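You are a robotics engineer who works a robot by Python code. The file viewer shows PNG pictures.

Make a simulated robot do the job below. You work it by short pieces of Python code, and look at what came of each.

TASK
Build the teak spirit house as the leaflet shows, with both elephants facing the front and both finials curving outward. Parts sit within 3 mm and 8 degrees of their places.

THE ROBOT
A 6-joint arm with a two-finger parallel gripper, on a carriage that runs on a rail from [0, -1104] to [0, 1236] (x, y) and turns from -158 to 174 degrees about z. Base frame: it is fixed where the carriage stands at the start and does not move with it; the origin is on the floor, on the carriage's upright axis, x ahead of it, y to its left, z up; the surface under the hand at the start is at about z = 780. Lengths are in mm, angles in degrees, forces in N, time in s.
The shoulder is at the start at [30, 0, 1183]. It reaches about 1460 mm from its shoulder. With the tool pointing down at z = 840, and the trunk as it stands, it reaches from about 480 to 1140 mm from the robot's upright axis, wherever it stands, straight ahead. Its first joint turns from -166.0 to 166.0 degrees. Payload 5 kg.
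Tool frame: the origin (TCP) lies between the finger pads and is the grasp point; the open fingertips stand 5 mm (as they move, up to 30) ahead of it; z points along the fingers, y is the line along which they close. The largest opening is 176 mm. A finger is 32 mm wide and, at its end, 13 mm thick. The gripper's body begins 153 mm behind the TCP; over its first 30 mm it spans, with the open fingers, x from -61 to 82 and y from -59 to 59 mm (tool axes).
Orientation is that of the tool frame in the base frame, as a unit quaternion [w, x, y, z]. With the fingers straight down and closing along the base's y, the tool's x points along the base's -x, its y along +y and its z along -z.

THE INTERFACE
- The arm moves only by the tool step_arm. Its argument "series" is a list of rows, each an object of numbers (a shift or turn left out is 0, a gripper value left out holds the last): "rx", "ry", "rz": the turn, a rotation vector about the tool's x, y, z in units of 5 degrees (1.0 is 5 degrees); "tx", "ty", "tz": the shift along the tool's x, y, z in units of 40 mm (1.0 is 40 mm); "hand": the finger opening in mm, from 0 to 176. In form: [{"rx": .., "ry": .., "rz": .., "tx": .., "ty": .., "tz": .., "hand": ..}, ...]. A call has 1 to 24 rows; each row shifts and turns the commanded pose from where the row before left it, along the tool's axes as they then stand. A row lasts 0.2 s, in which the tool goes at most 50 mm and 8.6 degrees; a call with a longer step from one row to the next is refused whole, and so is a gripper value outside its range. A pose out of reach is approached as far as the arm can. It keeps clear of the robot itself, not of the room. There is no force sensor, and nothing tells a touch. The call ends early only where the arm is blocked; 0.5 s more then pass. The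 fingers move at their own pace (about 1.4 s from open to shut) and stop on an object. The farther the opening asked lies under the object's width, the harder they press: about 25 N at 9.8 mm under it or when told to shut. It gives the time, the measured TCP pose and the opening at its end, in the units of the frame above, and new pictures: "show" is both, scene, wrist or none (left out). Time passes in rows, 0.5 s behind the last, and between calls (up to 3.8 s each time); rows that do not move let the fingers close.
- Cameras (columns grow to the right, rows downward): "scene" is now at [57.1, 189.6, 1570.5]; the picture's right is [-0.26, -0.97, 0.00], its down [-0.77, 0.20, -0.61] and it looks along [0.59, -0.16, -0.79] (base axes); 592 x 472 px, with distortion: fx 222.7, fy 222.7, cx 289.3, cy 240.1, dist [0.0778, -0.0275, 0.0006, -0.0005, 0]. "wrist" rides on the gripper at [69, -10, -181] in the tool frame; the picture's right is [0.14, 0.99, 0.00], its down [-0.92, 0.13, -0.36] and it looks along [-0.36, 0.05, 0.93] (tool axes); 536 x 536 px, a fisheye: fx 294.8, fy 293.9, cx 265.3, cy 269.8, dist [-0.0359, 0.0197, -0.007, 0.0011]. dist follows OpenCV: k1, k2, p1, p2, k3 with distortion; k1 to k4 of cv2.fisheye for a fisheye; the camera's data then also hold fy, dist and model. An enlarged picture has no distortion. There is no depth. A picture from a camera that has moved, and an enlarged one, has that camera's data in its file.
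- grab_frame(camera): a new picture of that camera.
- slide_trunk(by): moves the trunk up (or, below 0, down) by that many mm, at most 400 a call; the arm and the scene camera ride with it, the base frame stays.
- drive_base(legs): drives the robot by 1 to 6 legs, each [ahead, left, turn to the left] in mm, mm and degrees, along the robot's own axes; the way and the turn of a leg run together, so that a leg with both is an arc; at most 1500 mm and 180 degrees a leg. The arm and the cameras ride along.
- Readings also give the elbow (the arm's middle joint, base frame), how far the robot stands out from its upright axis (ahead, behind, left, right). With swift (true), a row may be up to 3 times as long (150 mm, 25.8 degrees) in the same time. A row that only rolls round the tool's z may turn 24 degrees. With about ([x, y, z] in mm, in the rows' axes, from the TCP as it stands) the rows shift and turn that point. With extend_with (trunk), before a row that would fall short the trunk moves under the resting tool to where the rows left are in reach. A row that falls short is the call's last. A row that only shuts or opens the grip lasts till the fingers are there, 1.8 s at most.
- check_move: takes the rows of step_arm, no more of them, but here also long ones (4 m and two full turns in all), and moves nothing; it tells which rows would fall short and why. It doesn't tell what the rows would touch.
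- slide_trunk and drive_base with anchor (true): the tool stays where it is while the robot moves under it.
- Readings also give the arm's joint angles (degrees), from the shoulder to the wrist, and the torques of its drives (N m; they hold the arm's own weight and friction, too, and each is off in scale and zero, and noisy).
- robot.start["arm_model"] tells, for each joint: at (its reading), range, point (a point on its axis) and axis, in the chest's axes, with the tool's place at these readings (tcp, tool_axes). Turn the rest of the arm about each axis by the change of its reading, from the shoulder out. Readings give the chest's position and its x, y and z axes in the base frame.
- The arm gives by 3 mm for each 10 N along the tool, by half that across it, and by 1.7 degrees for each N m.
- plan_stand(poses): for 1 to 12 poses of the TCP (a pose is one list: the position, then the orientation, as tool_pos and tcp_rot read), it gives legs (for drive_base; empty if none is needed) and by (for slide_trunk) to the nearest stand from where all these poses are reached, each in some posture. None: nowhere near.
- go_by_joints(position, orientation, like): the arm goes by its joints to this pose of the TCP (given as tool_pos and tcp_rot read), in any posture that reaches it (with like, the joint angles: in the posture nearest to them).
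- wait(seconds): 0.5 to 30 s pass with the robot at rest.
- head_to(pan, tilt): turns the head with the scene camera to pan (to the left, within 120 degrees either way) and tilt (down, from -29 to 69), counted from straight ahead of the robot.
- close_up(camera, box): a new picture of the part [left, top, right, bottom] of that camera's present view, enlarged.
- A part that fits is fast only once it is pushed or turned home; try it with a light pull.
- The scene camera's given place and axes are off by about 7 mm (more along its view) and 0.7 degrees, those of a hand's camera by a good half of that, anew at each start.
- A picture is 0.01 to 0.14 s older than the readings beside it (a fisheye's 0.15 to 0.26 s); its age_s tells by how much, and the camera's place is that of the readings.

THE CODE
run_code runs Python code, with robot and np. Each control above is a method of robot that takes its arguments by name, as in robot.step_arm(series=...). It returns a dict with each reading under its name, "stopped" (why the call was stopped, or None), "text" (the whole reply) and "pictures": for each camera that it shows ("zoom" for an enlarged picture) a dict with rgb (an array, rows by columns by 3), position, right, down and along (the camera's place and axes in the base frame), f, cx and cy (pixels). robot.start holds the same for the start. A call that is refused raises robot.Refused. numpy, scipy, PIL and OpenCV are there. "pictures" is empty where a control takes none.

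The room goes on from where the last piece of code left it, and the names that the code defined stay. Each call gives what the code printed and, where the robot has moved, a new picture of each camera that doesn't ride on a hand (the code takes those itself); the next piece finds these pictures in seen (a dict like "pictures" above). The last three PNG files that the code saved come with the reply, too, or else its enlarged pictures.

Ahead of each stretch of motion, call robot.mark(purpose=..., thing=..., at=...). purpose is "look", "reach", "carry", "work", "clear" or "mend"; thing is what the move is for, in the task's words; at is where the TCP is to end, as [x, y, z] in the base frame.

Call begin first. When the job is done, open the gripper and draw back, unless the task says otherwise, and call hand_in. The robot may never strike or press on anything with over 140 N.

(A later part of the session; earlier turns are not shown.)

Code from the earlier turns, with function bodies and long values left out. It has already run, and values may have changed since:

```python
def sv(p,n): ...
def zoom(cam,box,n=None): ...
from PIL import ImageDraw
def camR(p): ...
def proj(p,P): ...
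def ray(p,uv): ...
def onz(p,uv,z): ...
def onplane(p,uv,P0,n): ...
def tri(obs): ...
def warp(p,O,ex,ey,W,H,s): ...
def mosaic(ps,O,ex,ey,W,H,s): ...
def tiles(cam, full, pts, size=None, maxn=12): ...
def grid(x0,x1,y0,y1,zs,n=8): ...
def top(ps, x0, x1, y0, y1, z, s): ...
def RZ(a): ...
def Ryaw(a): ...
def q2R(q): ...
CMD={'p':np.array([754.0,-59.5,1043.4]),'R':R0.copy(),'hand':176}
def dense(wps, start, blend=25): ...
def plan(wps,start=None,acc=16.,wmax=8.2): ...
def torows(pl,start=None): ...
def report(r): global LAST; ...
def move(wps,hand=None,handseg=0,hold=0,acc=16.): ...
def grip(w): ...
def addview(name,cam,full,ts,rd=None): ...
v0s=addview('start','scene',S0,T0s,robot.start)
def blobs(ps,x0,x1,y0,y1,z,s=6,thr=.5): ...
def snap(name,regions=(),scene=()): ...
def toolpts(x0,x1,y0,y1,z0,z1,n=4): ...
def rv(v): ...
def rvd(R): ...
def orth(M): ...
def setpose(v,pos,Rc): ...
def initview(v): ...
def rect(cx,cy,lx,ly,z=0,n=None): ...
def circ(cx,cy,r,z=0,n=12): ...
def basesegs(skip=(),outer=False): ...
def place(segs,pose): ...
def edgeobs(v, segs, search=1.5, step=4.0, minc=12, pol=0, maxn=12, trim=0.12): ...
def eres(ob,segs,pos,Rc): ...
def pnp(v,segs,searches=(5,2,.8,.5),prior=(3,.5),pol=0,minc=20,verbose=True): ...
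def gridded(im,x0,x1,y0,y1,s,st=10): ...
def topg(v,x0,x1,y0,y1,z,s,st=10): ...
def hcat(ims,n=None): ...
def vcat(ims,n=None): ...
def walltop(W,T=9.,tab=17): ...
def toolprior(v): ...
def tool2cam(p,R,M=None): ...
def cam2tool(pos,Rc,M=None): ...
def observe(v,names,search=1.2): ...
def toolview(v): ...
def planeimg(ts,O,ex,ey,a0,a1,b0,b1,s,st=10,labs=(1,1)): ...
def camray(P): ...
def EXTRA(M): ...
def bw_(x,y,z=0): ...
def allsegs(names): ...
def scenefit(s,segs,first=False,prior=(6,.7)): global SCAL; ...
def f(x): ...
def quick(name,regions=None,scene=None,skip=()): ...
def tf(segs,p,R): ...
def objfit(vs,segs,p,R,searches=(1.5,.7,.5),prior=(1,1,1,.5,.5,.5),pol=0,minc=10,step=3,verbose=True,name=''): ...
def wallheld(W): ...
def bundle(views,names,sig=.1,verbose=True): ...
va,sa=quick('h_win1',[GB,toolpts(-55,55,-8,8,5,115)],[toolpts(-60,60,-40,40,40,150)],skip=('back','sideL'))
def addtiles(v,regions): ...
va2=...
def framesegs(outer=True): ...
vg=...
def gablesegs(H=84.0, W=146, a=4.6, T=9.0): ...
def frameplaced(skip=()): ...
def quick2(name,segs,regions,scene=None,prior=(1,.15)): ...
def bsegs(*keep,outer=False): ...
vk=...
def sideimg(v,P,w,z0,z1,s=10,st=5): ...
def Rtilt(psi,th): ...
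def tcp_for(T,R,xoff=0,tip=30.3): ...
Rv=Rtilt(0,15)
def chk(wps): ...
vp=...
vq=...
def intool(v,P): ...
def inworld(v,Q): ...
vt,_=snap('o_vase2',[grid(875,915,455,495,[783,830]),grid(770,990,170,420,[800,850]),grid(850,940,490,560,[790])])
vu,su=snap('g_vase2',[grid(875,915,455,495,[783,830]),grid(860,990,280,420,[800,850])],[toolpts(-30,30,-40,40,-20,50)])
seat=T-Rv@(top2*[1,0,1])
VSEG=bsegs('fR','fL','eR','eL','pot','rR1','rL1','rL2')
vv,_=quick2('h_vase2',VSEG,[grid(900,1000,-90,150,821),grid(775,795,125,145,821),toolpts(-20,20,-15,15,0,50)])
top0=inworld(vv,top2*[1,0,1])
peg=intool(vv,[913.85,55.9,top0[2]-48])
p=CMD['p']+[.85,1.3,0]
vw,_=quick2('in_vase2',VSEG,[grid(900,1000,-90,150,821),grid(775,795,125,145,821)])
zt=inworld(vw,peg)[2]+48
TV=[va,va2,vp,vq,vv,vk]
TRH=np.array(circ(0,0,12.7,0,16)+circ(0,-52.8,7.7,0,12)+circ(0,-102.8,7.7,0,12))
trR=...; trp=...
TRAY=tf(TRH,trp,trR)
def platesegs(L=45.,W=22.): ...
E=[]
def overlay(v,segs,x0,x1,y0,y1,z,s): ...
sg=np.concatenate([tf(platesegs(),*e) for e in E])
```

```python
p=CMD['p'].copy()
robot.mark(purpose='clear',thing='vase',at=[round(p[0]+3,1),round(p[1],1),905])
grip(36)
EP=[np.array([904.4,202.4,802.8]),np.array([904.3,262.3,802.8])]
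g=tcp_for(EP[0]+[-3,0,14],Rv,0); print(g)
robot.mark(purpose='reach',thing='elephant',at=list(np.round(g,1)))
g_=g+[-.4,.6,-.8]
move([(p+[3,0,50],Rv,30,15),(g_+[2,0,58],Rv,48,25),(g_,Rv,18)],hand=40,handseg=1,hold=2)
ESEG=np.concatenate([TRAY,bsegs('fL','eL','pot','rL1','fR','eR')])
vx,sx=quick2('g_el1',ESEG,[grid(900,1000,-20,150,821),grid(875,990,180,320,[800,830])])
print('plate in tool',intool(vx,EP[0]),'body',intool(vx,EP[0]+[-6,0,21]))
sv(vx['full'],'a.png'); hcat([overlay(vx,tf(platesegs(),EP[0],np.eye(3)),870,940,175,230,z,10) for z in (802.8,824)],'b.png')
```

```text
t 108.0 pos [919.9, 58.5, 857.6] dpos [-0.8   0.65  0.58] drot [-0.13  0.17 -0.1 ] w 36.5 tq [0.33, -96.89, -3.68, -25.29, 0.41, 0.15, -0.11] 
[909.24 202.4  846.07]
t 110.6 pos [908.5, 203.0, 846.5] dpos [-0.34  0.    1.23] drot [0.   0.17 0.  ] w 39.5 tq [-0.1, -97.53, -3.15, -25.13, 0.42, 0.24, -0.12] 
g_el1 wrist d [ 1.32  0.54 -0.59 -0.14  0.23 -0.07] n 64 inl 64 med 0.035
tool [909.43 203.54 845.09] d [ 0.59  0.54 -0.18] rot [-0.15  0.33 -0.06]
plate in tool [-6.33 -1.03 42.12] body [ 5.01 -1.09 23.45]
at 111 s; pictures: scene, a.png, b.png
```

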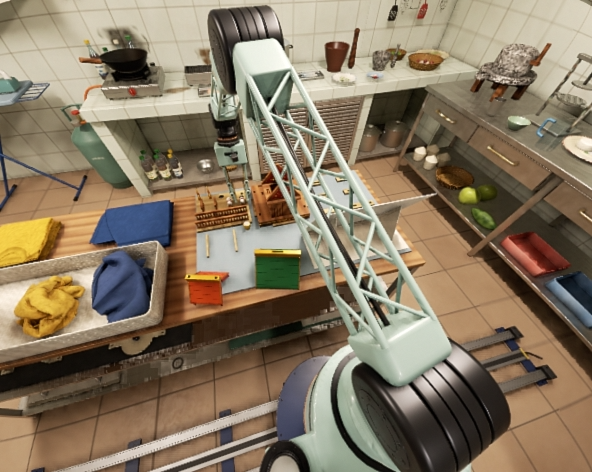

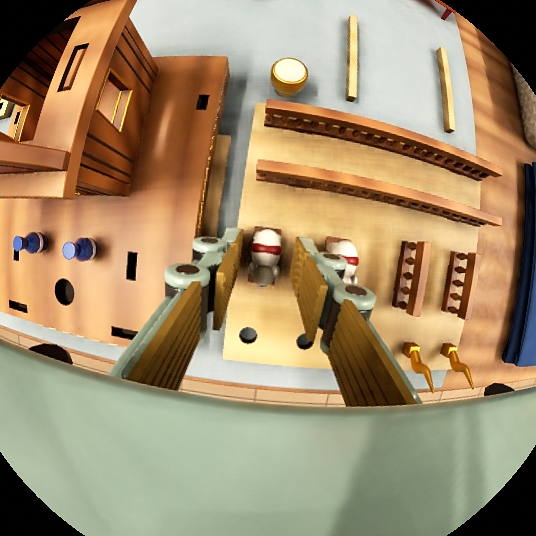

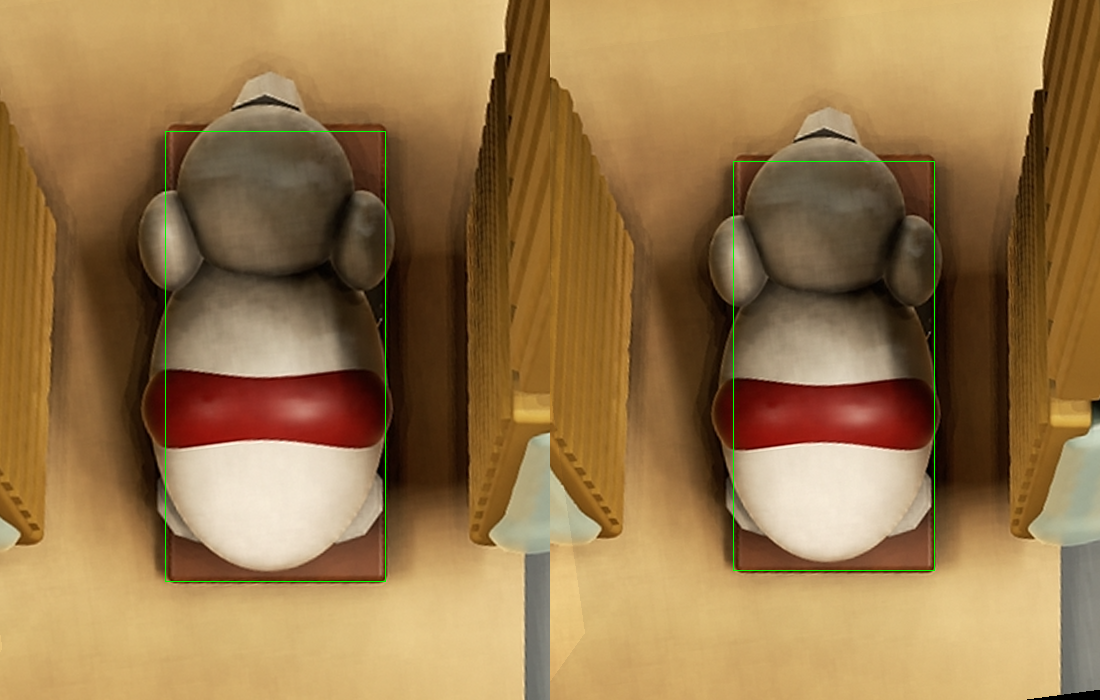

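```python
addtiles(vx,[grid(775,990,170,420,[800,850]),grid(720,770,180,230,[790,820])])
EP[0][0]=904.7; EP[1][0]=904.6
pl0=intool(vx,EP[0])
move([(CMD['p']+[0,-1,0],Rv,3)],hand=30)
grip(0)
plate=np.array([pl0[0],0,pl0[2]])
seat=bw_(60,-70,4)-Rv@plate
robot.mark(purpose='carry',thing='elephant',at=list(np.round(seat,1)))
p=CMD['p'].copy(); h=seat+[-.3,0,16]
move([(p+[0,0,16],Rv,10,0),(p+[8,0,88],Rv,40,30),([h[0]+6,140,935],Rv,48,30),(h+[4,0,52],Rv,48,25),(h,Rv,14)],hold=2)
vy,_=quick2('h_el1',np.concatenate([bsegs('fR','fL','eL','pot','rR1','rR2','rL1')]),[grid(900,1000,-90,150,821),grid(775,795,-90,-70,821),toolpts(-30,30,-15,15,10,50)])
P=inworld(vy,plate); print('plate',P,'target',bw_(60,-70,4))
sv(vy['full'],'a.png'); hcat([overlay(vy,tf(platesegs(46),P,np.eye(3)),890,960,-70,-15,z,10) for z in (P[2],P[2]+21)],'b.png')
```

```text
t 111.3 pos [909.1, 201.7, 845.6] dpos [ 0.26 -0.3   0.33] drot [0.   0.17 0.  ] w 29.1 tq [-0.71, -96.49, -3.55, -25.61, 0.5, 0.33, 0.01] 
t 112.1 pos [909.1, 201.7, 845.5] dpos [ 0.26 -0.3   0.23] drot [0.   0.17 0.  ] w 22.1 tq [-0.97, -97.2, -3.87, -25.37, 0.44, 0.18, -0.06] 
t 115.4 pos [929.3, -43.5, 882.9] dpos [ 0.33 -0.75 -0.37] drot [0.   0.17 0.  ] w 22.1 tq [-0.99, -97.15, -3.44, -26.78, 0.34, 0.3, -0.08] 
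h_el1 wrist d [ 0.98  0.54  0.08 -0.1   0.08 -0.11] n 46 inl 46 med 0.073
tool [929.63 -42.54 883.59] d [0.65 0.21 0.32] rot [-0.08  0.16 -0.12]
plate [925.02 -42.59 841.28] target [924.78 -42.75 824.95]
at 115 s; pictures: scene, a.png, b.png
```

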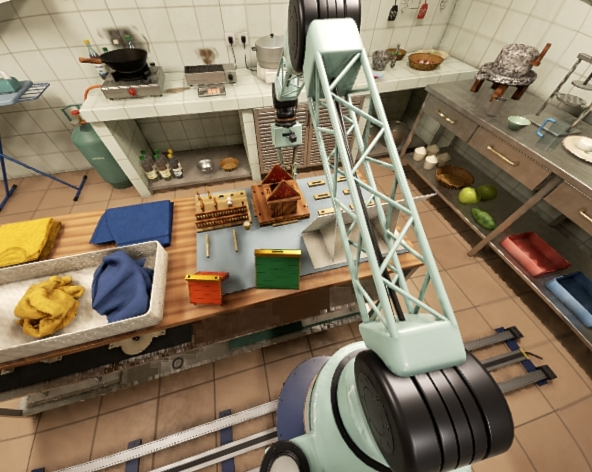

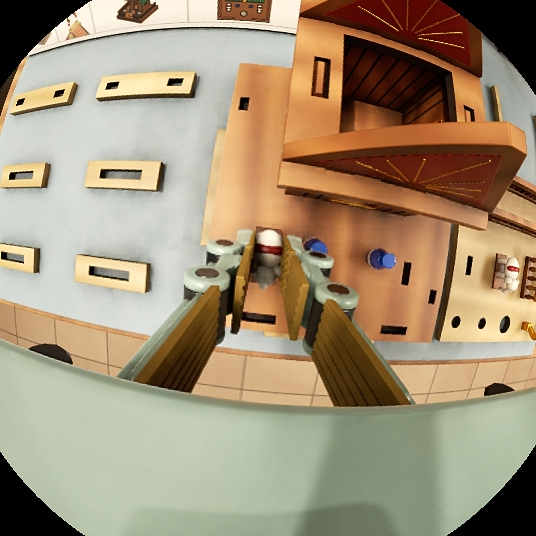

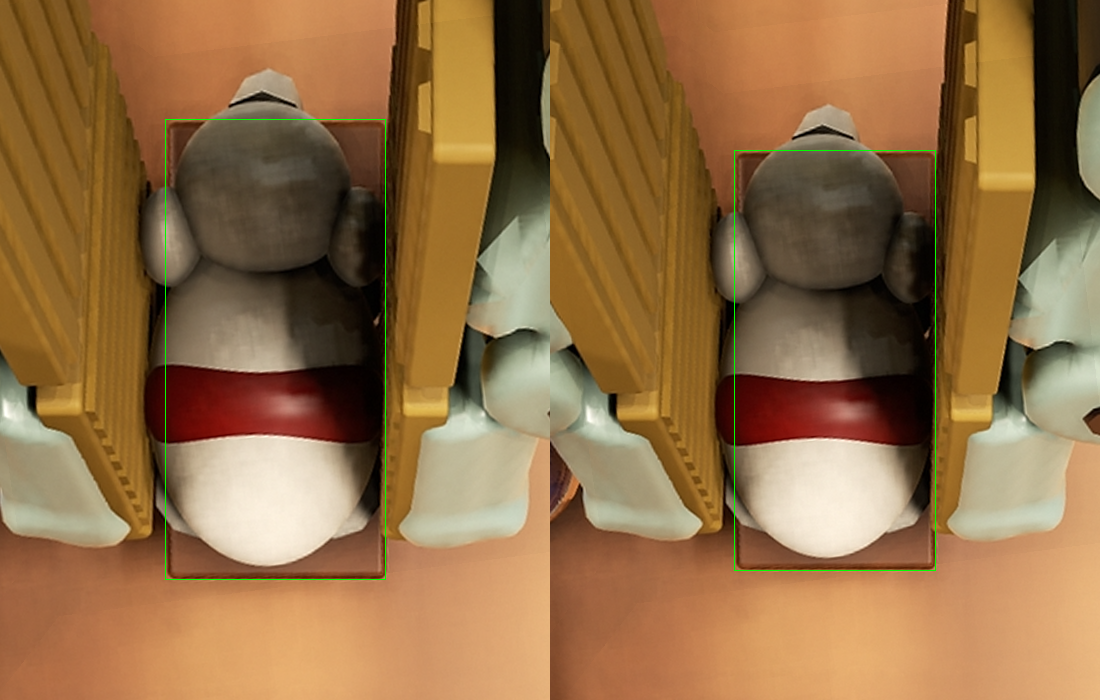

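```python
robot.mark(purpose='work',thing='elephant',at=list(np.round(seat,1)))
p=CMD['p']+[-.2,-.1,0]
move([(p+[0,0,-3],Rv,4,1),(p+[0,0,-18.5],Rv,4)],hold=2)
vz,_=quick2('in_el1',np.concatenate([bsegs('fR','fL','eL','pot','rR1','rR2','rL1')]),[grid(900,1000,-90,150,821),grid(775,795,-90,-70,821),toolpts(-30,30,-15,15,10,50)])
P=inworld(vz,plate); print('plate',P,'target',bw_(60,-70,4))
hcat([overlay(vz,tf(platesegs(46),P,np.eye(3)),890,960,-70,15,z,8) for z in (P[2],)],'b.png')
```

```text
t 117.1 pos [930.0, -43.3, 867.8] dpos [ 1.23 -0.45  3.03] drot [-0.13  0.06 -0.1 ] w 22.1 tq [-0.76, -90.43, -3.63, -23.51, 0.5, -0.2, -0.14] 
in_el1 wrist d [-0.23  0.18  0.42  0.03  0.07 -0.07] n 46 inl 45 med 0.076
tool [928.83 -42.38 867.64] d [0.06 0.46 2.87] rot [-0.    0.08 -0.09]
plate [924.28 -42.38 825.32] target [924.78 -42.75 824.95]
at 117 s; pictures: scene, b.png
```

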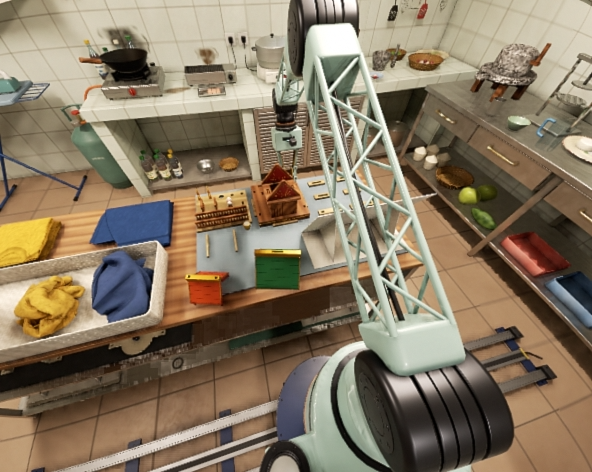

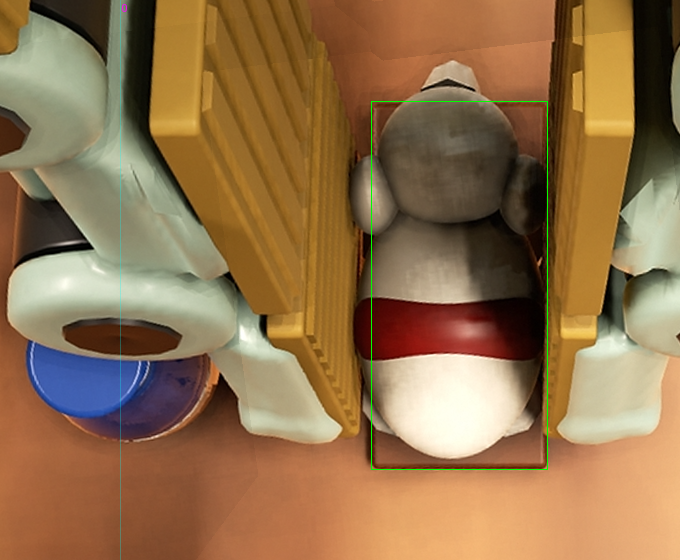

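```python
p=CMD['p'].copy()
robot.mark(purpose='clear',thing='elephant',at=[round(p[0],1),round(p[1],1),915])
grip(28)
g=tcp_for(EP[1]+[-3.3,0,14],Rv,0)
robot.mark(purpose='reach',thing='elephant',at=list(np.round(g,1)))
g_=g+[-.4,-.3,-.6]
move([(p+[0,0,52],Rv,22,10),([925,150,915],Rv,48,40),(g_+[2,0,58],Rv,48,25),(g_,Rv,18)],hand=40,handseg=1,hold=2)
ESEG=np.concatenate([TRAY,bsegs('fL','eL','pot','rL1')])
vx2,sx=quick2('g_el2',ESEG,[grid(900,1000,10,150,821),grid(875,990,180,320,[800,830])])
print('plate in tool',intool(vx2,EP[1]),'body',intool(vx2,EP[1]+[-6,0,21]))
hcat([overlay(vx2,tf(platesegs(46),EP[1],np.eye(3)),870,940,185,290,z,10) for z in (802.8,)],'b.png')
```

```text
t 118.0 pos [928.3, -43.4, 864.9] dpos [-0.47 -0.55  0.13] drot [-0.01  0.06 -0.11] w 28.0 tq [-0.45, -97.48, -3.88, -25.02, 0.36, 0.18, -0.06] 
t 121.3 pos [908.3, 262.7, 846.9] dpos [-0.44  0.7   1.43] drot [-0.01  0.06 -0.11] w 40.0 tq [-0.47, -98.86, -3.82, -26.32, 0.48, 0.25, -0.13] 
g_el2 wrist d [ 0.75  0.8  -0.29 -0.05  0.12  0.01] n 66 inl 66 med 0.052
tool [908.72 263.51 846.  ] d [-0.02  1.51  0.53] rot [-0.01  0.13 -0.03]
plate in tool [-7.3  -1.2  42.78] body [ 3.97 -1.21 24.07]
at 121 s; pictures: scene, b.png
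```

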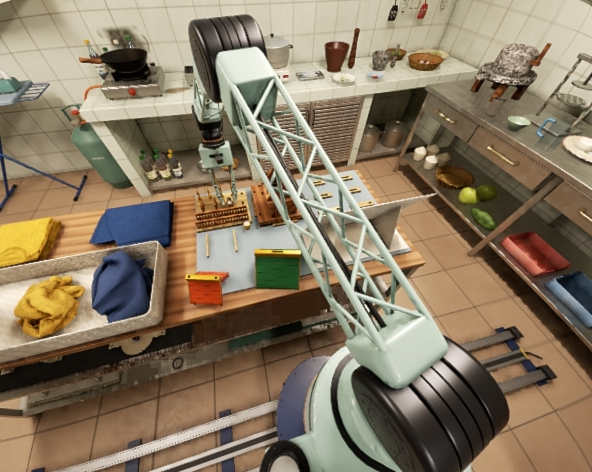

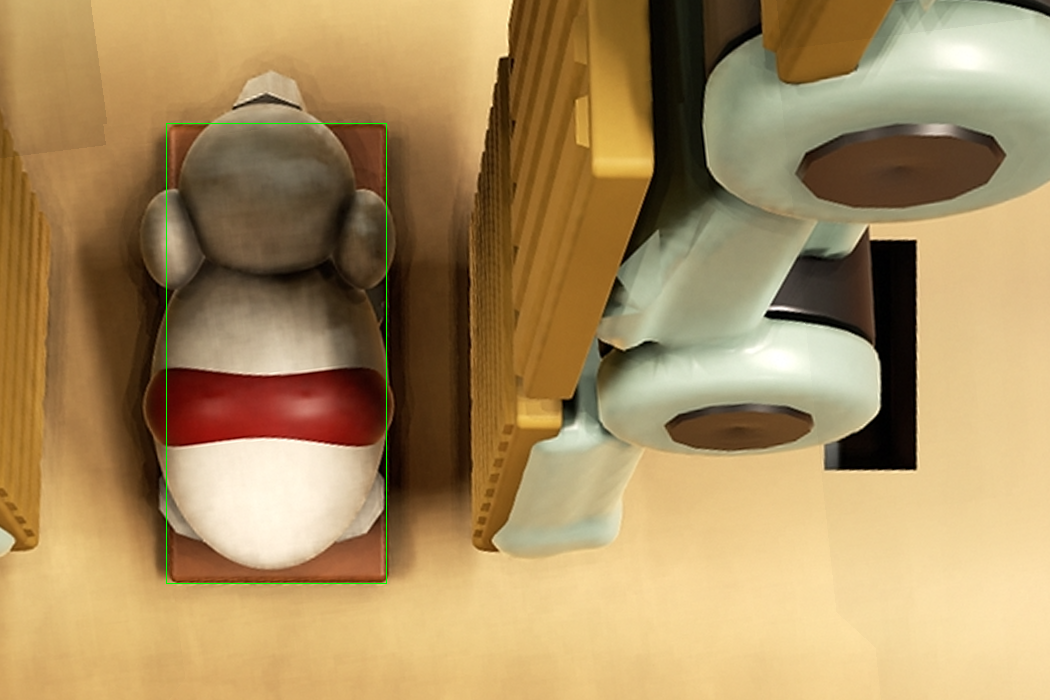

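```python
addtiles(vx2,[grid(775,990,170,420,[800,860]),grid(720,770,180,230,[790,820])])
pl0=intool(vx2,EP[1])
move([(CMD['p']+[0,-1.2,0],Rv,3)],hand=30)
grip(0)
plate=np.array([pl0[0],0,pl0[2]])
seat=bw_(60,70,4)-Rv@plate
robot.mark(purpose='carry',thing='elephant',at=list(np.round(seat,1)))
p=CMD['p'].copy(); h=seat+[-.3,0,16]
move([(p+[0,0,16],Rv,10,0),(p+[6,-10,62],Rv,40,25),(h+[3,6,30],Rv,48,20),(h,Rv,12)],hold=2)
LSEG=np.concatenate([bsegs('fR','fL','pot','rR1','rL2','rL1'),TRAY])
LREG=[grid(900,1000,-90,150,821),grid(775,795,125,145,821),grid(960,990,185,315,799),toolpts(-30,30,-15,15,10,50)]
vy2,_=quick2('h_el2',LSEG,LREG)
P=inworld(vy2,plate); print('plate',P,'target',bw_(60,70,4))
sv(vy2['full'],'a.png'); hcat([overlay(vy2,tf(platesegs(46),P,np.eye(3)),890,960,45,125,z,10) for z in (P[2],)],'b.png')
```

```text
t 122.1 pos [909.4, 259.8, 845.0] dpos [ 0.66 -1.   -0.47] drot [-0.01 -0.07 -0.11] w 29.9 tq [-0.67, -98.95, -3.96, -25.3, 0.65, 0.25, -0.07] 
t 123.1 pos [909.4, 259.9, 845.1] dpos [ 0.66 -0.9  -0.37] drot [-0.01 -0.07 -0.11] w 22.0 tq [0.0, -98.22, -3.22, -25.51, 0.48, 0.21, -0.22] 
t 125.9 pos [929.7, 96.2, 884.1] dpos [ 1.21 -1.05 -0.05] drot [-0.01 -0.07 -0.11] w 22.0 tq [0.11, -96.87, -3.5, -26.09, 0.46, 0.31, -0.06] 
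h_el2 wrist d [ 0.89  0.3   0.51 -0.08  0.1  -0.04] n 80 inl 79 med 0.069
tool [929.97  97.41 884.88] d [1.48 0.15 0.73] rot [ 0.01  0.03 -0.05]
plate [925.92  97.42 841.68] target [924.77  97.25 824.95]
at 126 s; pictures: scene, a.png, b.png
```

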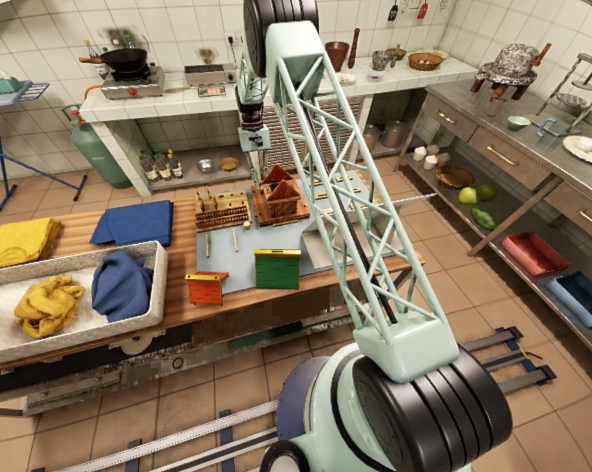

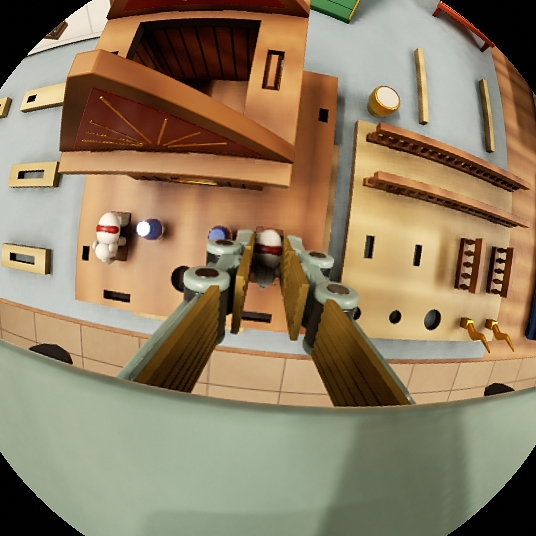

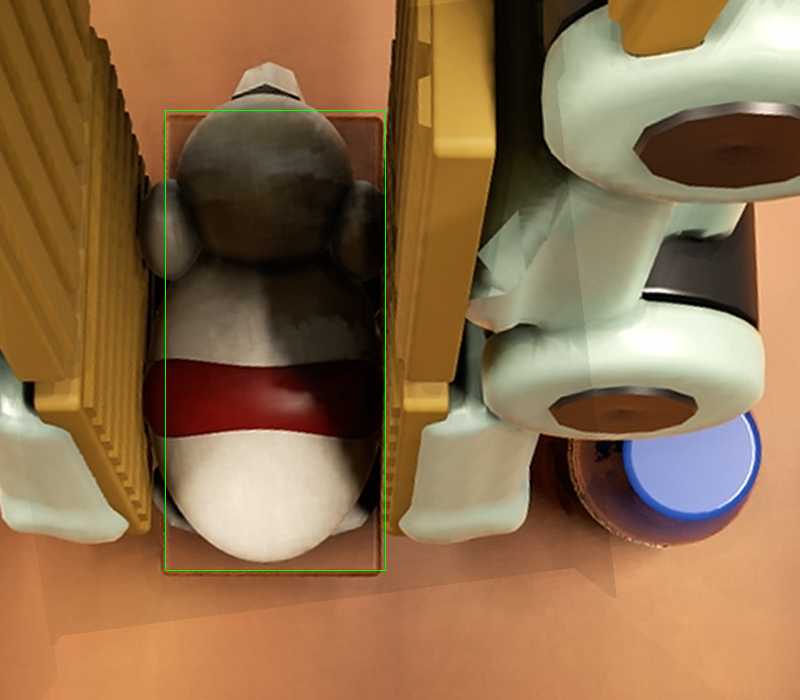

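```python
robot.mark(purpose='work',thing='elephant',at=list(np.round(seat,1)))
p=CMD['p']+[-.7,-.4,0]; R=RZ(.3)@Rv
move([(p+[0,0,-3],R,4,1),(p+[0,0,-18.8],R,4)],hold=2)
vz2,_=quick2('in_el2',LSEG,LREG+[grid(720,770,180,230,[790,820])])
P=inworld(vz2,plate); print('plate',P,'target',bw_(60,70,4))
pc=np.array(circ(0,0,13.2,0,16))
hcat([topg(v,720,770,175,230,822,6,5) for v in (va,vx,vx2,vz2)],'a.png')
hcat([sideimg(v,[744,204],20,765,845,7) for v in (vx,vx2,vz2,vg)],'b.png')
```

```text
t 127.4 pos [928.4, 97.2, 867.8] dpos [0.61 0.35 2.45] drot [-0.05 -0.18  0.17] w 22.0 tq [-2.08, -95.07, -3.49, -23.64, 0.86, 0.71, -0.2] 
in_el2 wrist d [ 0.17  0.35  0.8  -0.07 -0.1  -0.03] n 78 inl 78 med 0.066
tool [928.65  97.29 867.81] d [0.86 0.44 2.46] rot [-0.1  -0.26  0.13]
plate [924.83  97.19 824.58] target [924.77  97.25 824.95]
Traceback (most recent call last):
  File "code71", line 9, in <module>
    hcat([sideimg(v,[744,204],20,765,845,7) for v in (vx,vx2,vz2,vg)],'b.png')
          ~~~~~~~^^^^^^^^^^^^^^^^^^^^^^^^^^
  File "code53", line 5, in sideimg
    d=np.array(P,float)-v['pose'][0]; d[2]=0; d/=np.linalg.norm(d); ex=np.array([d[1],-d[0],0])
      ~~~~~~~~~~~~~~~~~^~~~~~~~~~~~~
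ValueError: operands could not be broadcast together with shapes (2,) (3,)
at 127 s; pictures: scene, a.png
```

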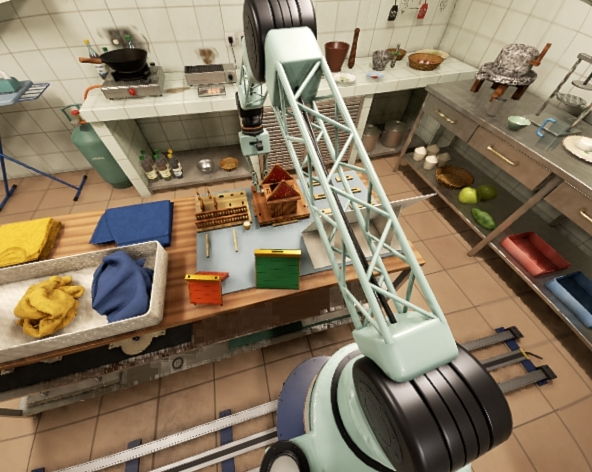

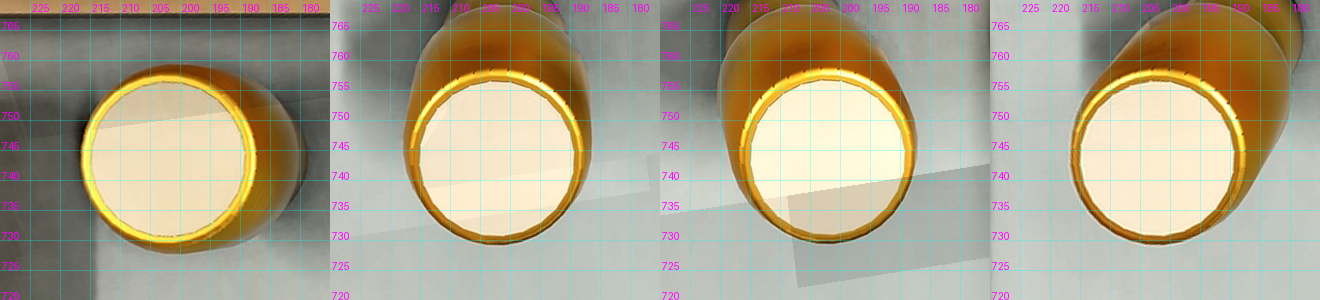

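```python
pc=np.array(circ(0,0,12.9,0,16))
pot,_=objfit([va,va2,vx,vx2,vz2,vv],pc,[743.7,202,822],np.eye(3),searches=(1,.6,.5),prior=(3,3,3,.01,.01,.01),name='pot',pol=-1)
pot,_=objfit([va,va2,vx,vx2,vz2,vv],pc,[743.7,202,822],np.eye(3),searches=(1,.6,.5),prior=(3,3,3,.01,.01,.01),name='pot')
hcat([sideimg(v,pot,20,755,850,7) for v in (vx,vx2,vz2,va2,v0s)],'b.png')
```

```text
pot p [743.21 202.17 821.3 ] rot [ 0. -0.  0.] n 88 inl 65 sd [0.04 0.04 0.06 0.01 0.01 0.01]
pot p [743.19 202.2  821.28] rot [ 0. -0.  0.] n 86 inl 58 sd [0.05 0.04 0.07 0.01 0.01 0.01]
at 127 s; pictures: b.png
```

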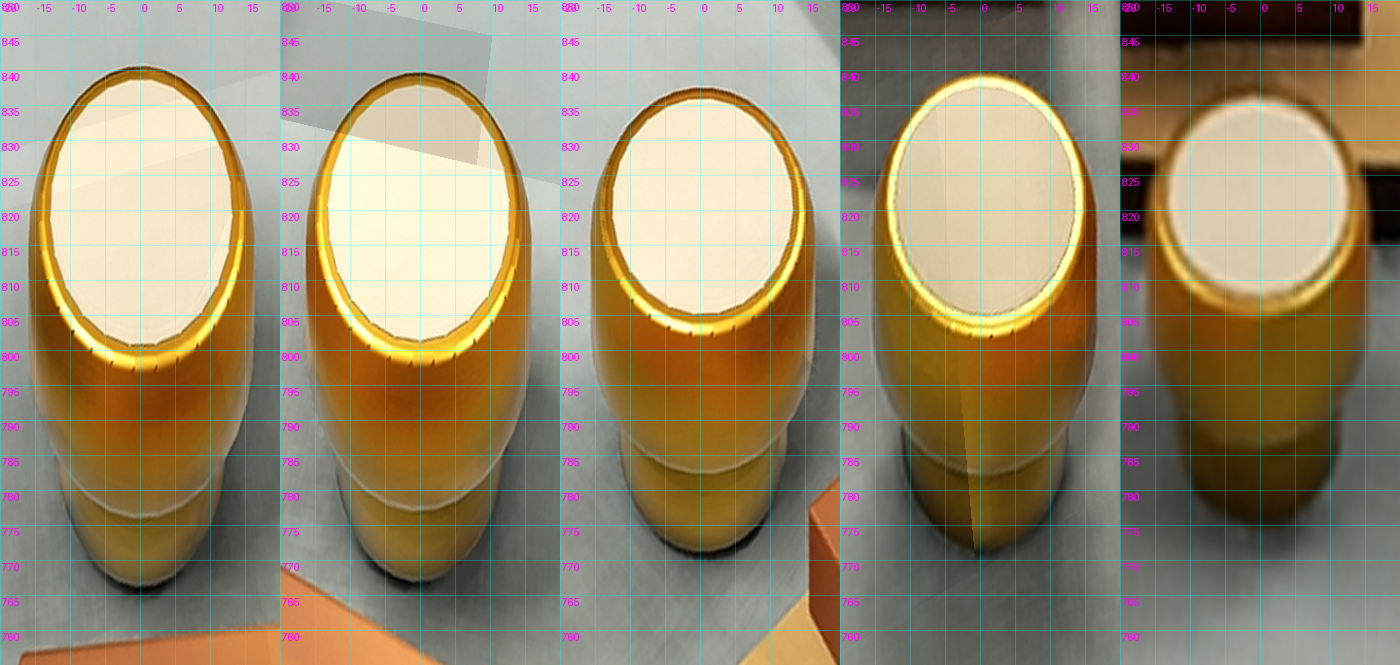

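```python
p=CMD['p'].copy()
robot.mark(purpose='clear',thing='elephant',at=[round(p[0],1),round(p[1],1),915])
grip(28)
g=tcp_for([pot[0],pot[1],806],Rv,-2)
robot.mark(purpose='reach',thing='incense pot',at=list(np.round(g,1)))
g_=g+[-.4,0,-.6]
move([(p+[0,0,52],CMD['R'],22,10),([915,200,915],Rv,48,40),(g_+[0,0,70],Rv,48,30),(g_,Rv,18)],hand=48,handseg=1,hold=2)
vA,_=snap('g_pot',[grid(720,770,180,230,[790,822]),grid(775,850,170,420,[800,840]),grid(775,795,125,145,821)])
initview(vA); setpose(vA,*tool2cam(*toolprior(vA))); vA['tool']=cam2tool(*vA['pose'])
potb,_=objfit(vA,pc,pot,np.eye(3),searches=(1.5,1,.6),prior=(3,3,.3,.01,.01,.01),name='pot',pol=-1)
print('top in tool',intool(vA,potb))
sv(vA['full'],'a.png'); hcat([topg(vA,715,770,172,232,z,10,5) for z in (821.3,815)],'b.png')
```

```text
t 128.3 pos [928.0, 97.4, 866.1] dpos [0.21 0.55 0.75] drot [0.04 0.17 0.04] w 27.9 tq [0.29, -97.52, -3.82, -27.34, 0.48, 0.35, -0.09] 
t 131.5 pos [750.3, 202.9, 835.3] dpos [1.6  0.7  0.11] drot [ 0.08  0.06 -0.24] w 48.1 tq [-0.76, -85.15, -4.04, -18.22, 0.51, 0.31, -0.01] 
pot p [743.28 203.45 821.29] rot [0. 0. 0.] n 10 inl 5 sd [0.1  0.08 0.3  0.01 0.01 0.01]
top in tool [ 2.86  0.68 15.27]
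at 132 s; pictures: scene, a.png, b.png
```

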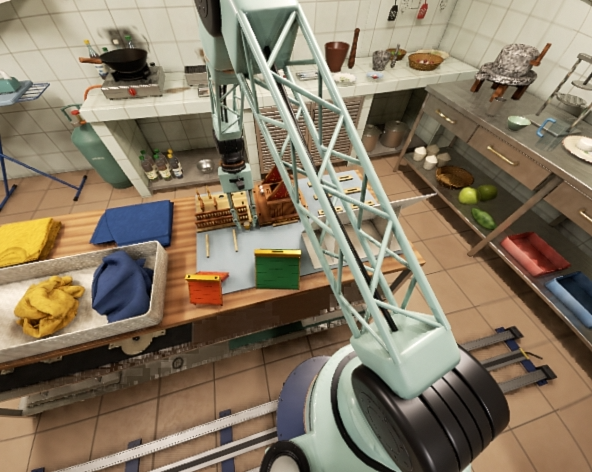

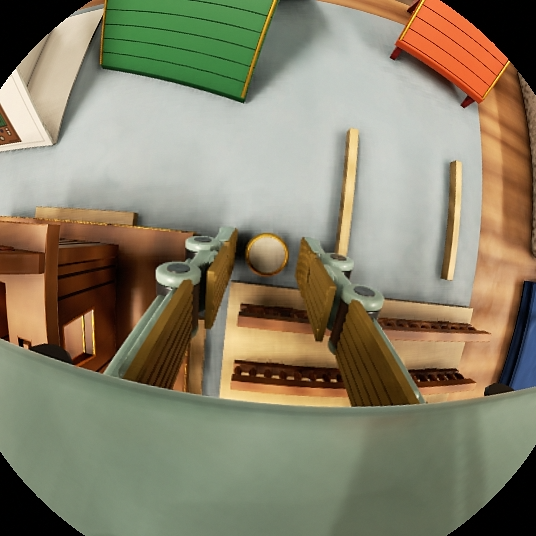

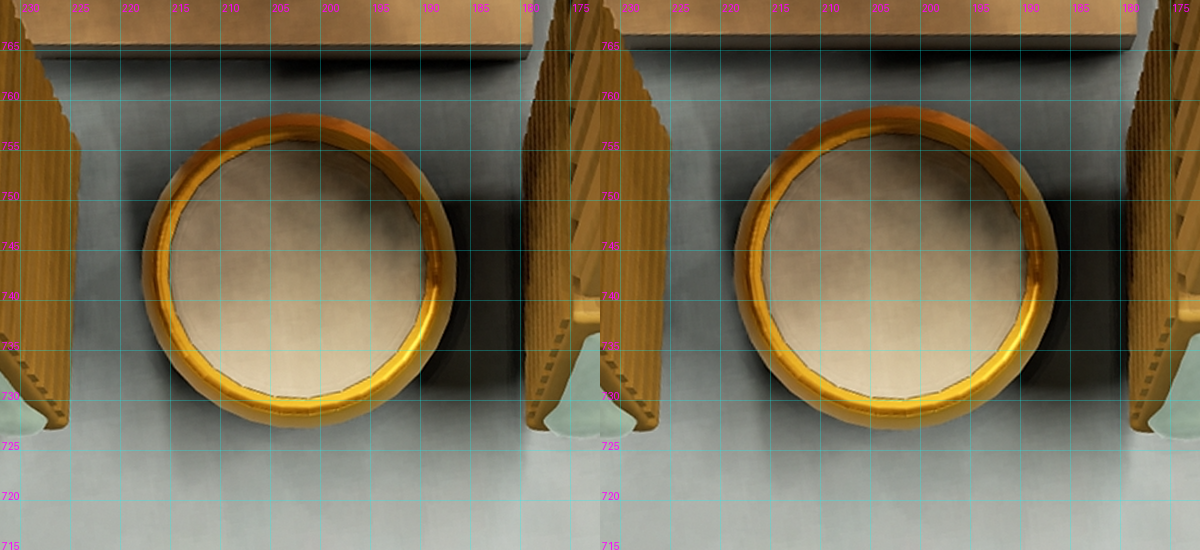

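```python
addtiles(vA,[grid(520,680,15,200,[787,860]),grid(520,640,290,440,[787,850])])
ptop=intool(vA,[743.1,202.3,821.3])*[1,0,1]
grip(0)
seat=bw_(92,0,22.5)-Rv@ptop
robot.mark(purpose='carry',thing='incense pot',at=list(np.round(seat,1)))
p=CMD['p'].copy(); h=seat+[-.6,0,17]
move([(p+[0,0,90],Rv,40,30),([945,195,925],Rv,48,50),(h+[2,8,45],Rv,48,25),(h,Rv,14)],hold=2)
PSEG=np.concatenate([bsegs('fR','fL','rR1','rL1','rL2','rR2'),TRAY])
PREG=[grid(930,1000,-90,150,821),grid(775,795,125,145,821),grid(775,795,-90,-70,821),grid(960,990,185,315,799),toolpts(-20,20,-18,18,10,30)]
vB,_=quick2('h_pot',PSEG,PREG)
P=inworld(vB,ptop); print('top',P,'hole',bw_(92,0))
sv(vB['full'],'a.png'); hcat([topg(vB,930,985,0,55,z,11,5) for z in (P[2],P[2]-6.3)],'b.png')
```

```text
t 132.3 pos [750.4, 202.9, 835.3] dpos [1.7  0.7  0.11] drot [ 0.08 -0.05 -0.24] w 32.1 tq [-0.11, -84.98, -3.48, -18.9, 0.56, 0.28, -0.18] 
t 135.9 pos [962.9, 27.8, 873.0] dpos [-0.17  0.54 -1.44] drot [ 0.08 -0.05 -0.24] w 32.1 tq [0.23, -100.17, -3.55, -28.06, 0.28, 0.24, -0.16] 
h_pot wrist d [ 0.    0.72  0.1  -0.12 -0.01  0.01] n 56 inl 56 med 0.036
tool [962.81  28.2  874.13] d [-0.25  0.95 -0.31] rot [-0.1  -0.02 -0.1 ]
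top [955.93  28.19 860.13] hole [956.78  27.26 820.95]
at 136 s; pictures: scene, a.png, b.png
```

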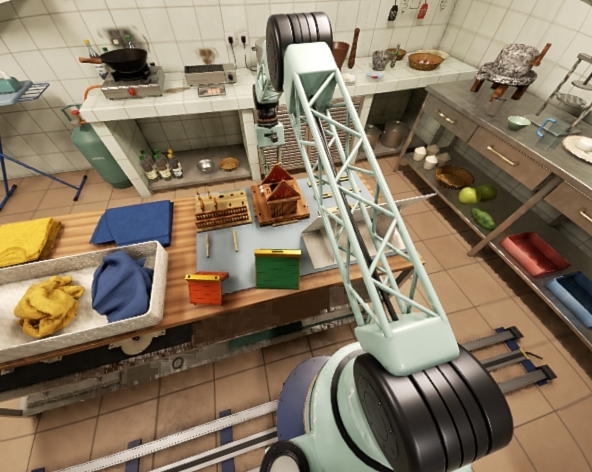

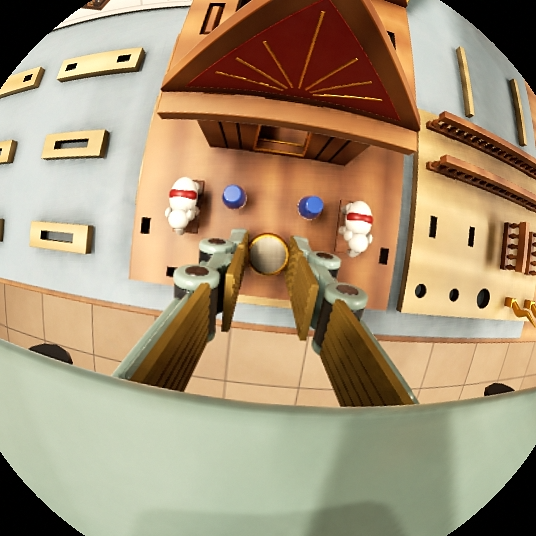

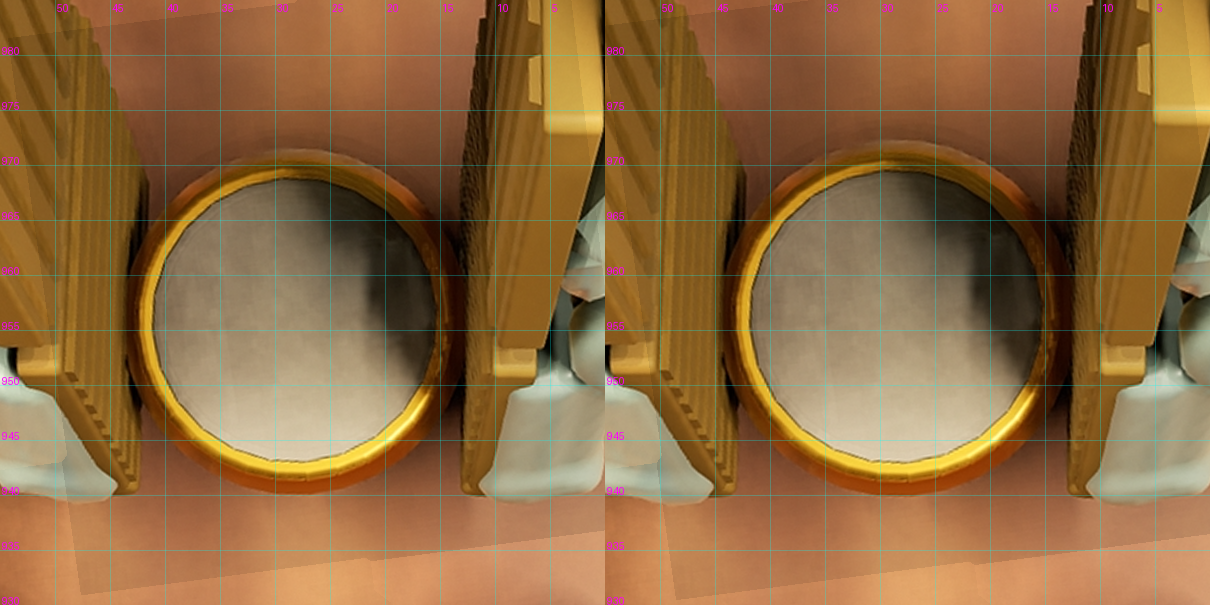

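```python
addtiles(vB,[grid(900,950,-60,115,[825,857])])
robot.mark(purpose='work',thing='incense pot',at=list(np.round(seat,1)))
p=CMD['p']+[.7,-1.0,0]
move([(p+[0,0,-1.5],Rv,2,.5),(p+[0,0,-18.8],Rv,4)],hold=2)
vC,_=quick2('in_pot',PSEG,PREG)
P=inworld(vC,ptop); print('top',P,'hole',bw_(92,0))
def railsegs(L=230.,T=8.): return np.array(rect(0,0,T,L))
RV=[va,va2,vx,vx2,vt,vA,vv]
vcat([topg(v,775,855,170,430,832,4,10) for v in (va,vx2,vt,vA)],'a.png')
vcat([planeimg(v['tiles'],[843.5,0,0],[0,1,0],[0,0,-1],170,430,-845,-790,4.5,10,labs=(1,-1)) for v in (vx,vx2)],'b.png')
```

```text
t 137.7 pos [963.9, 26.7, 857.6] dpos [0.13 0.44 1.96] drot [ 0.08 -0.05 -0.24] w 32.1 tq [-1.03, -97.53, -3.26, -26.63, 0.37, 0.18, -0.01] 
in_pot wrist d [-0.1   0.63  0.91 -0.1  -0.04  0.  ] n 58 inl 58 med 0.028
tool [963.95  26.92 857.93] d [0.19 0.67 2.28] rot [-0.05 -0.07 -0.12]
top [957.08  26.93 843.92] hole [956.78  27.26 820.95]
at 138 s; pictures: scene, a.png, b.png
```

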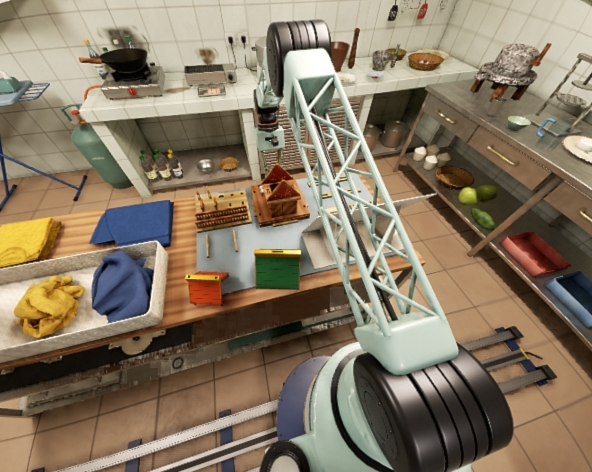

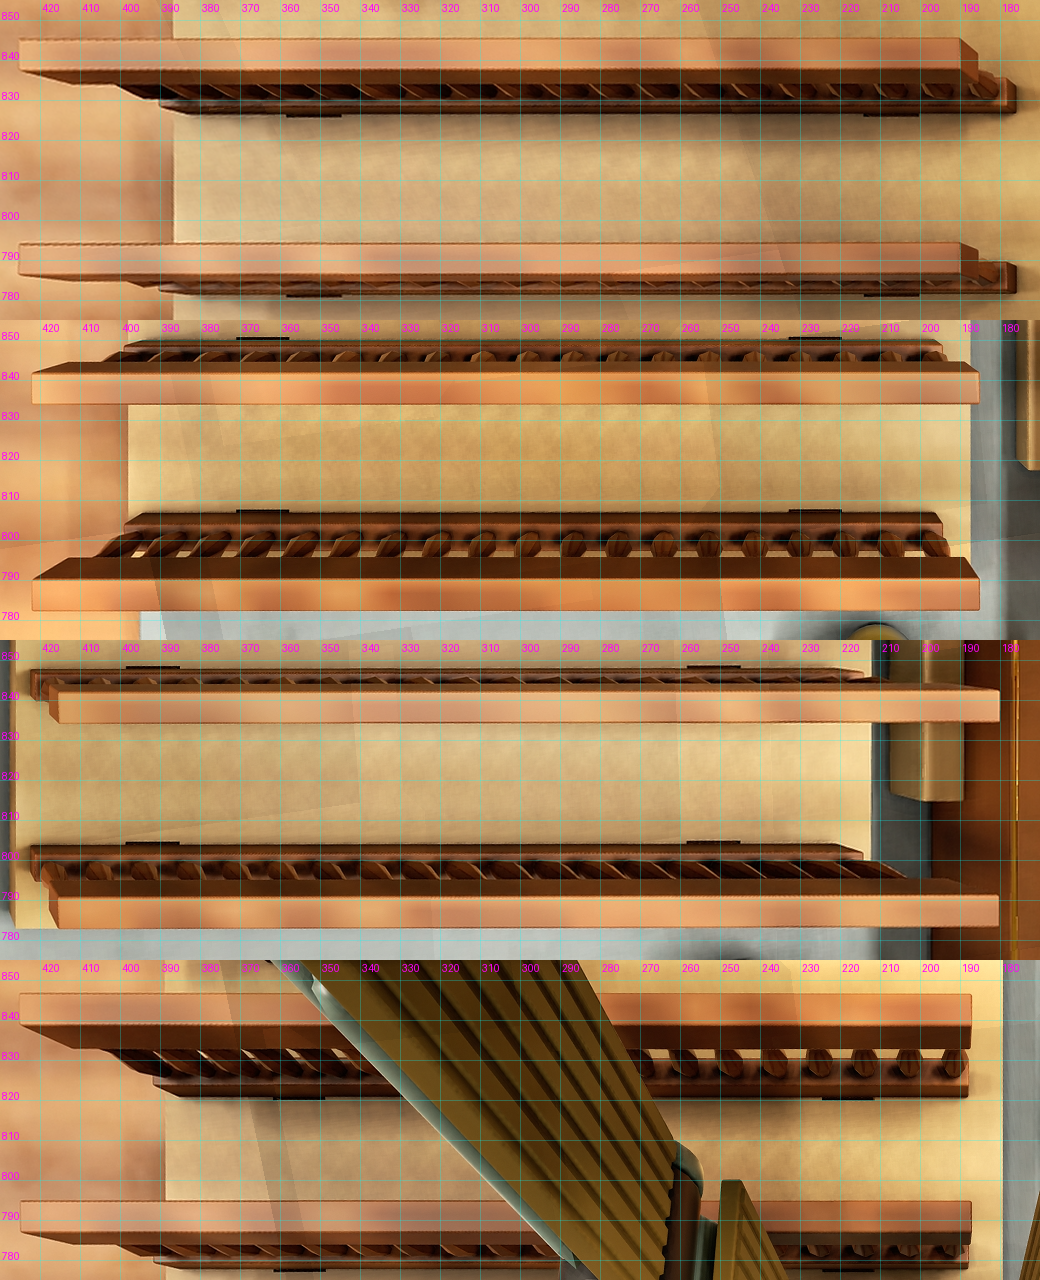

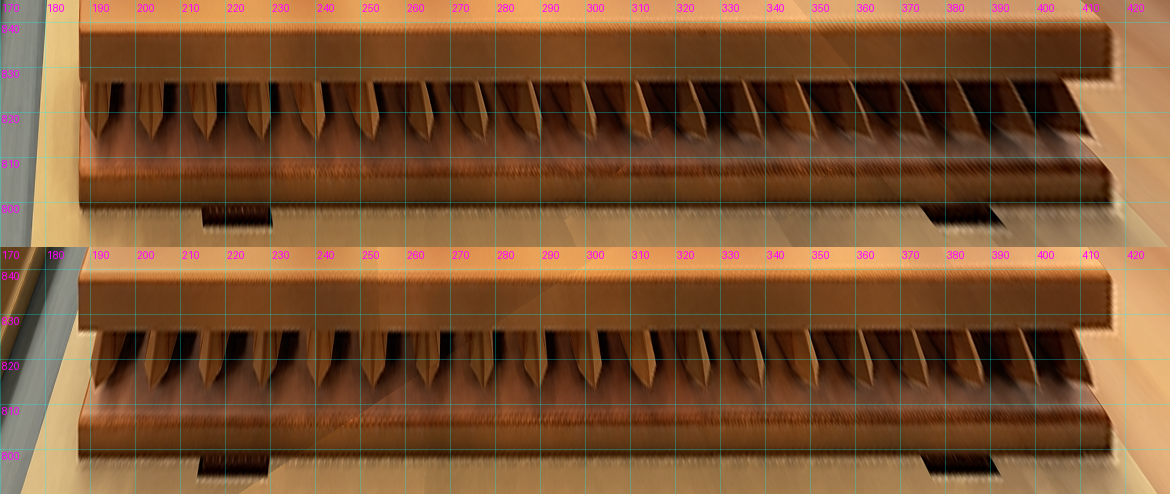

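```python
RA,_=objfit([va,vx,vx2,vt,vv],railsegs(),[839.6,302.3,838.8],np.eye(3),searches=(1.2,.6,.5),prior=(2,2,2,.01,.01,.2),name='railA')
RB,_=objfit([va,vx,vx2,vt,vv],railsegs(),[789.6,302.3,838.8],np.eye(3),searches=(1.2,.6,.5),prior=(2,2,2,.01,.01,.2),name='railB')
p=CMD['p'].copy()
robot.mark(purpose='clear',thing='incense pot',at=[round(p[0],1),round(p[1],1),915])
grip(44)
g=RA+[0,50,13.5]; Rg=Ryaw(90.1)
robot.mark(purpose='reach',thing='side rail',at=list(np.round(g,1)))
g_=g+[-.6,-.4,-.4]
move([(p+[0,0,58],Rv,30,15),([950,170,930],Rtilt(40,8),48,60),(g_+[0,0,60],Rg,48,25),(g_,Rg,18)],hand=30,handseg=1,hold=2)
TSEG=np.concatenate([TRAY,np.array(rect(904.6,202.4,23.2,9.2,798.9)+rect(904.6,262.3,23.2,9.2,798.9))])
vD,_=quick2('g_railA',TSEG,[grid(780,850,180,425,[839]),grid(870,990,185,410,[799,850])])
rp,rR=objfit(vD,railsegs(),RA,np.eye(3),searches=(1.2,.6,.5),prior=(2,2,.2,.01,.01,.3),name='railA')
print('rail in tool',intool(vD,rp),rvd(rR@vD['tool'][1]@Ryaw(90).T))
sv(vD['full'],'a.png'); planeimg(toolview(vD)['tiles'],[0,0,13.5],[1,0,0],[0,1,0],-70,170,-20,20,5.5,10).save('b.png')
```

```text
railA p [839.58 302.45 838.44] rot [ 0.   -0.    0.03] n 124 inl 83 sd [0.02 0.05 0.05 0.01 0.01 0.02]
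railB p [789.52 302.22 838.35] rot [ 0.   -0.    0.05] n 139 inl 87 sd [0.03 0.05 0.06 0.01 0.01 0.02]
t 138.5 pos [963.9, 25.9, 856.9] dpos [ 0.13 -0.36  1.26] drot [ 0.08  0.06 -0.24] w 45.0 tq [-0.99, -99.91, -3.62, -27.29, 0.36, 0.25, -0.1] 
t 142.8 pos [838.8, 352.0, 852.4] dpos [-0.18 -0.05  0.86] drot [0.08 0.08 0.06] w 29.7 tq [0.29, -87.69, -3.45, -21.99, 0.32, -0.52, -0.11] 
g_railA wrist d [ 0.07  0.6  -0.45 -0.01 -0.09  0.  ] n 60 inl 59 med 0.041
tool [838.73 353.22 851.38] d [-0.25  1.17 -0.16] rot [ 0.08 -0.    0.1 ]
railA p [840.12 302.64 838.47] rot [0.   0.   0.05] n 21 inl 16 sd [0.04 0.13 0.2  0.01 0.01 0.05]
rail in tool [50.6  -1.21 12.84] [ 0.08 -0.    0.25]
at 143 s; pictures: scene, a.png, b.png
```

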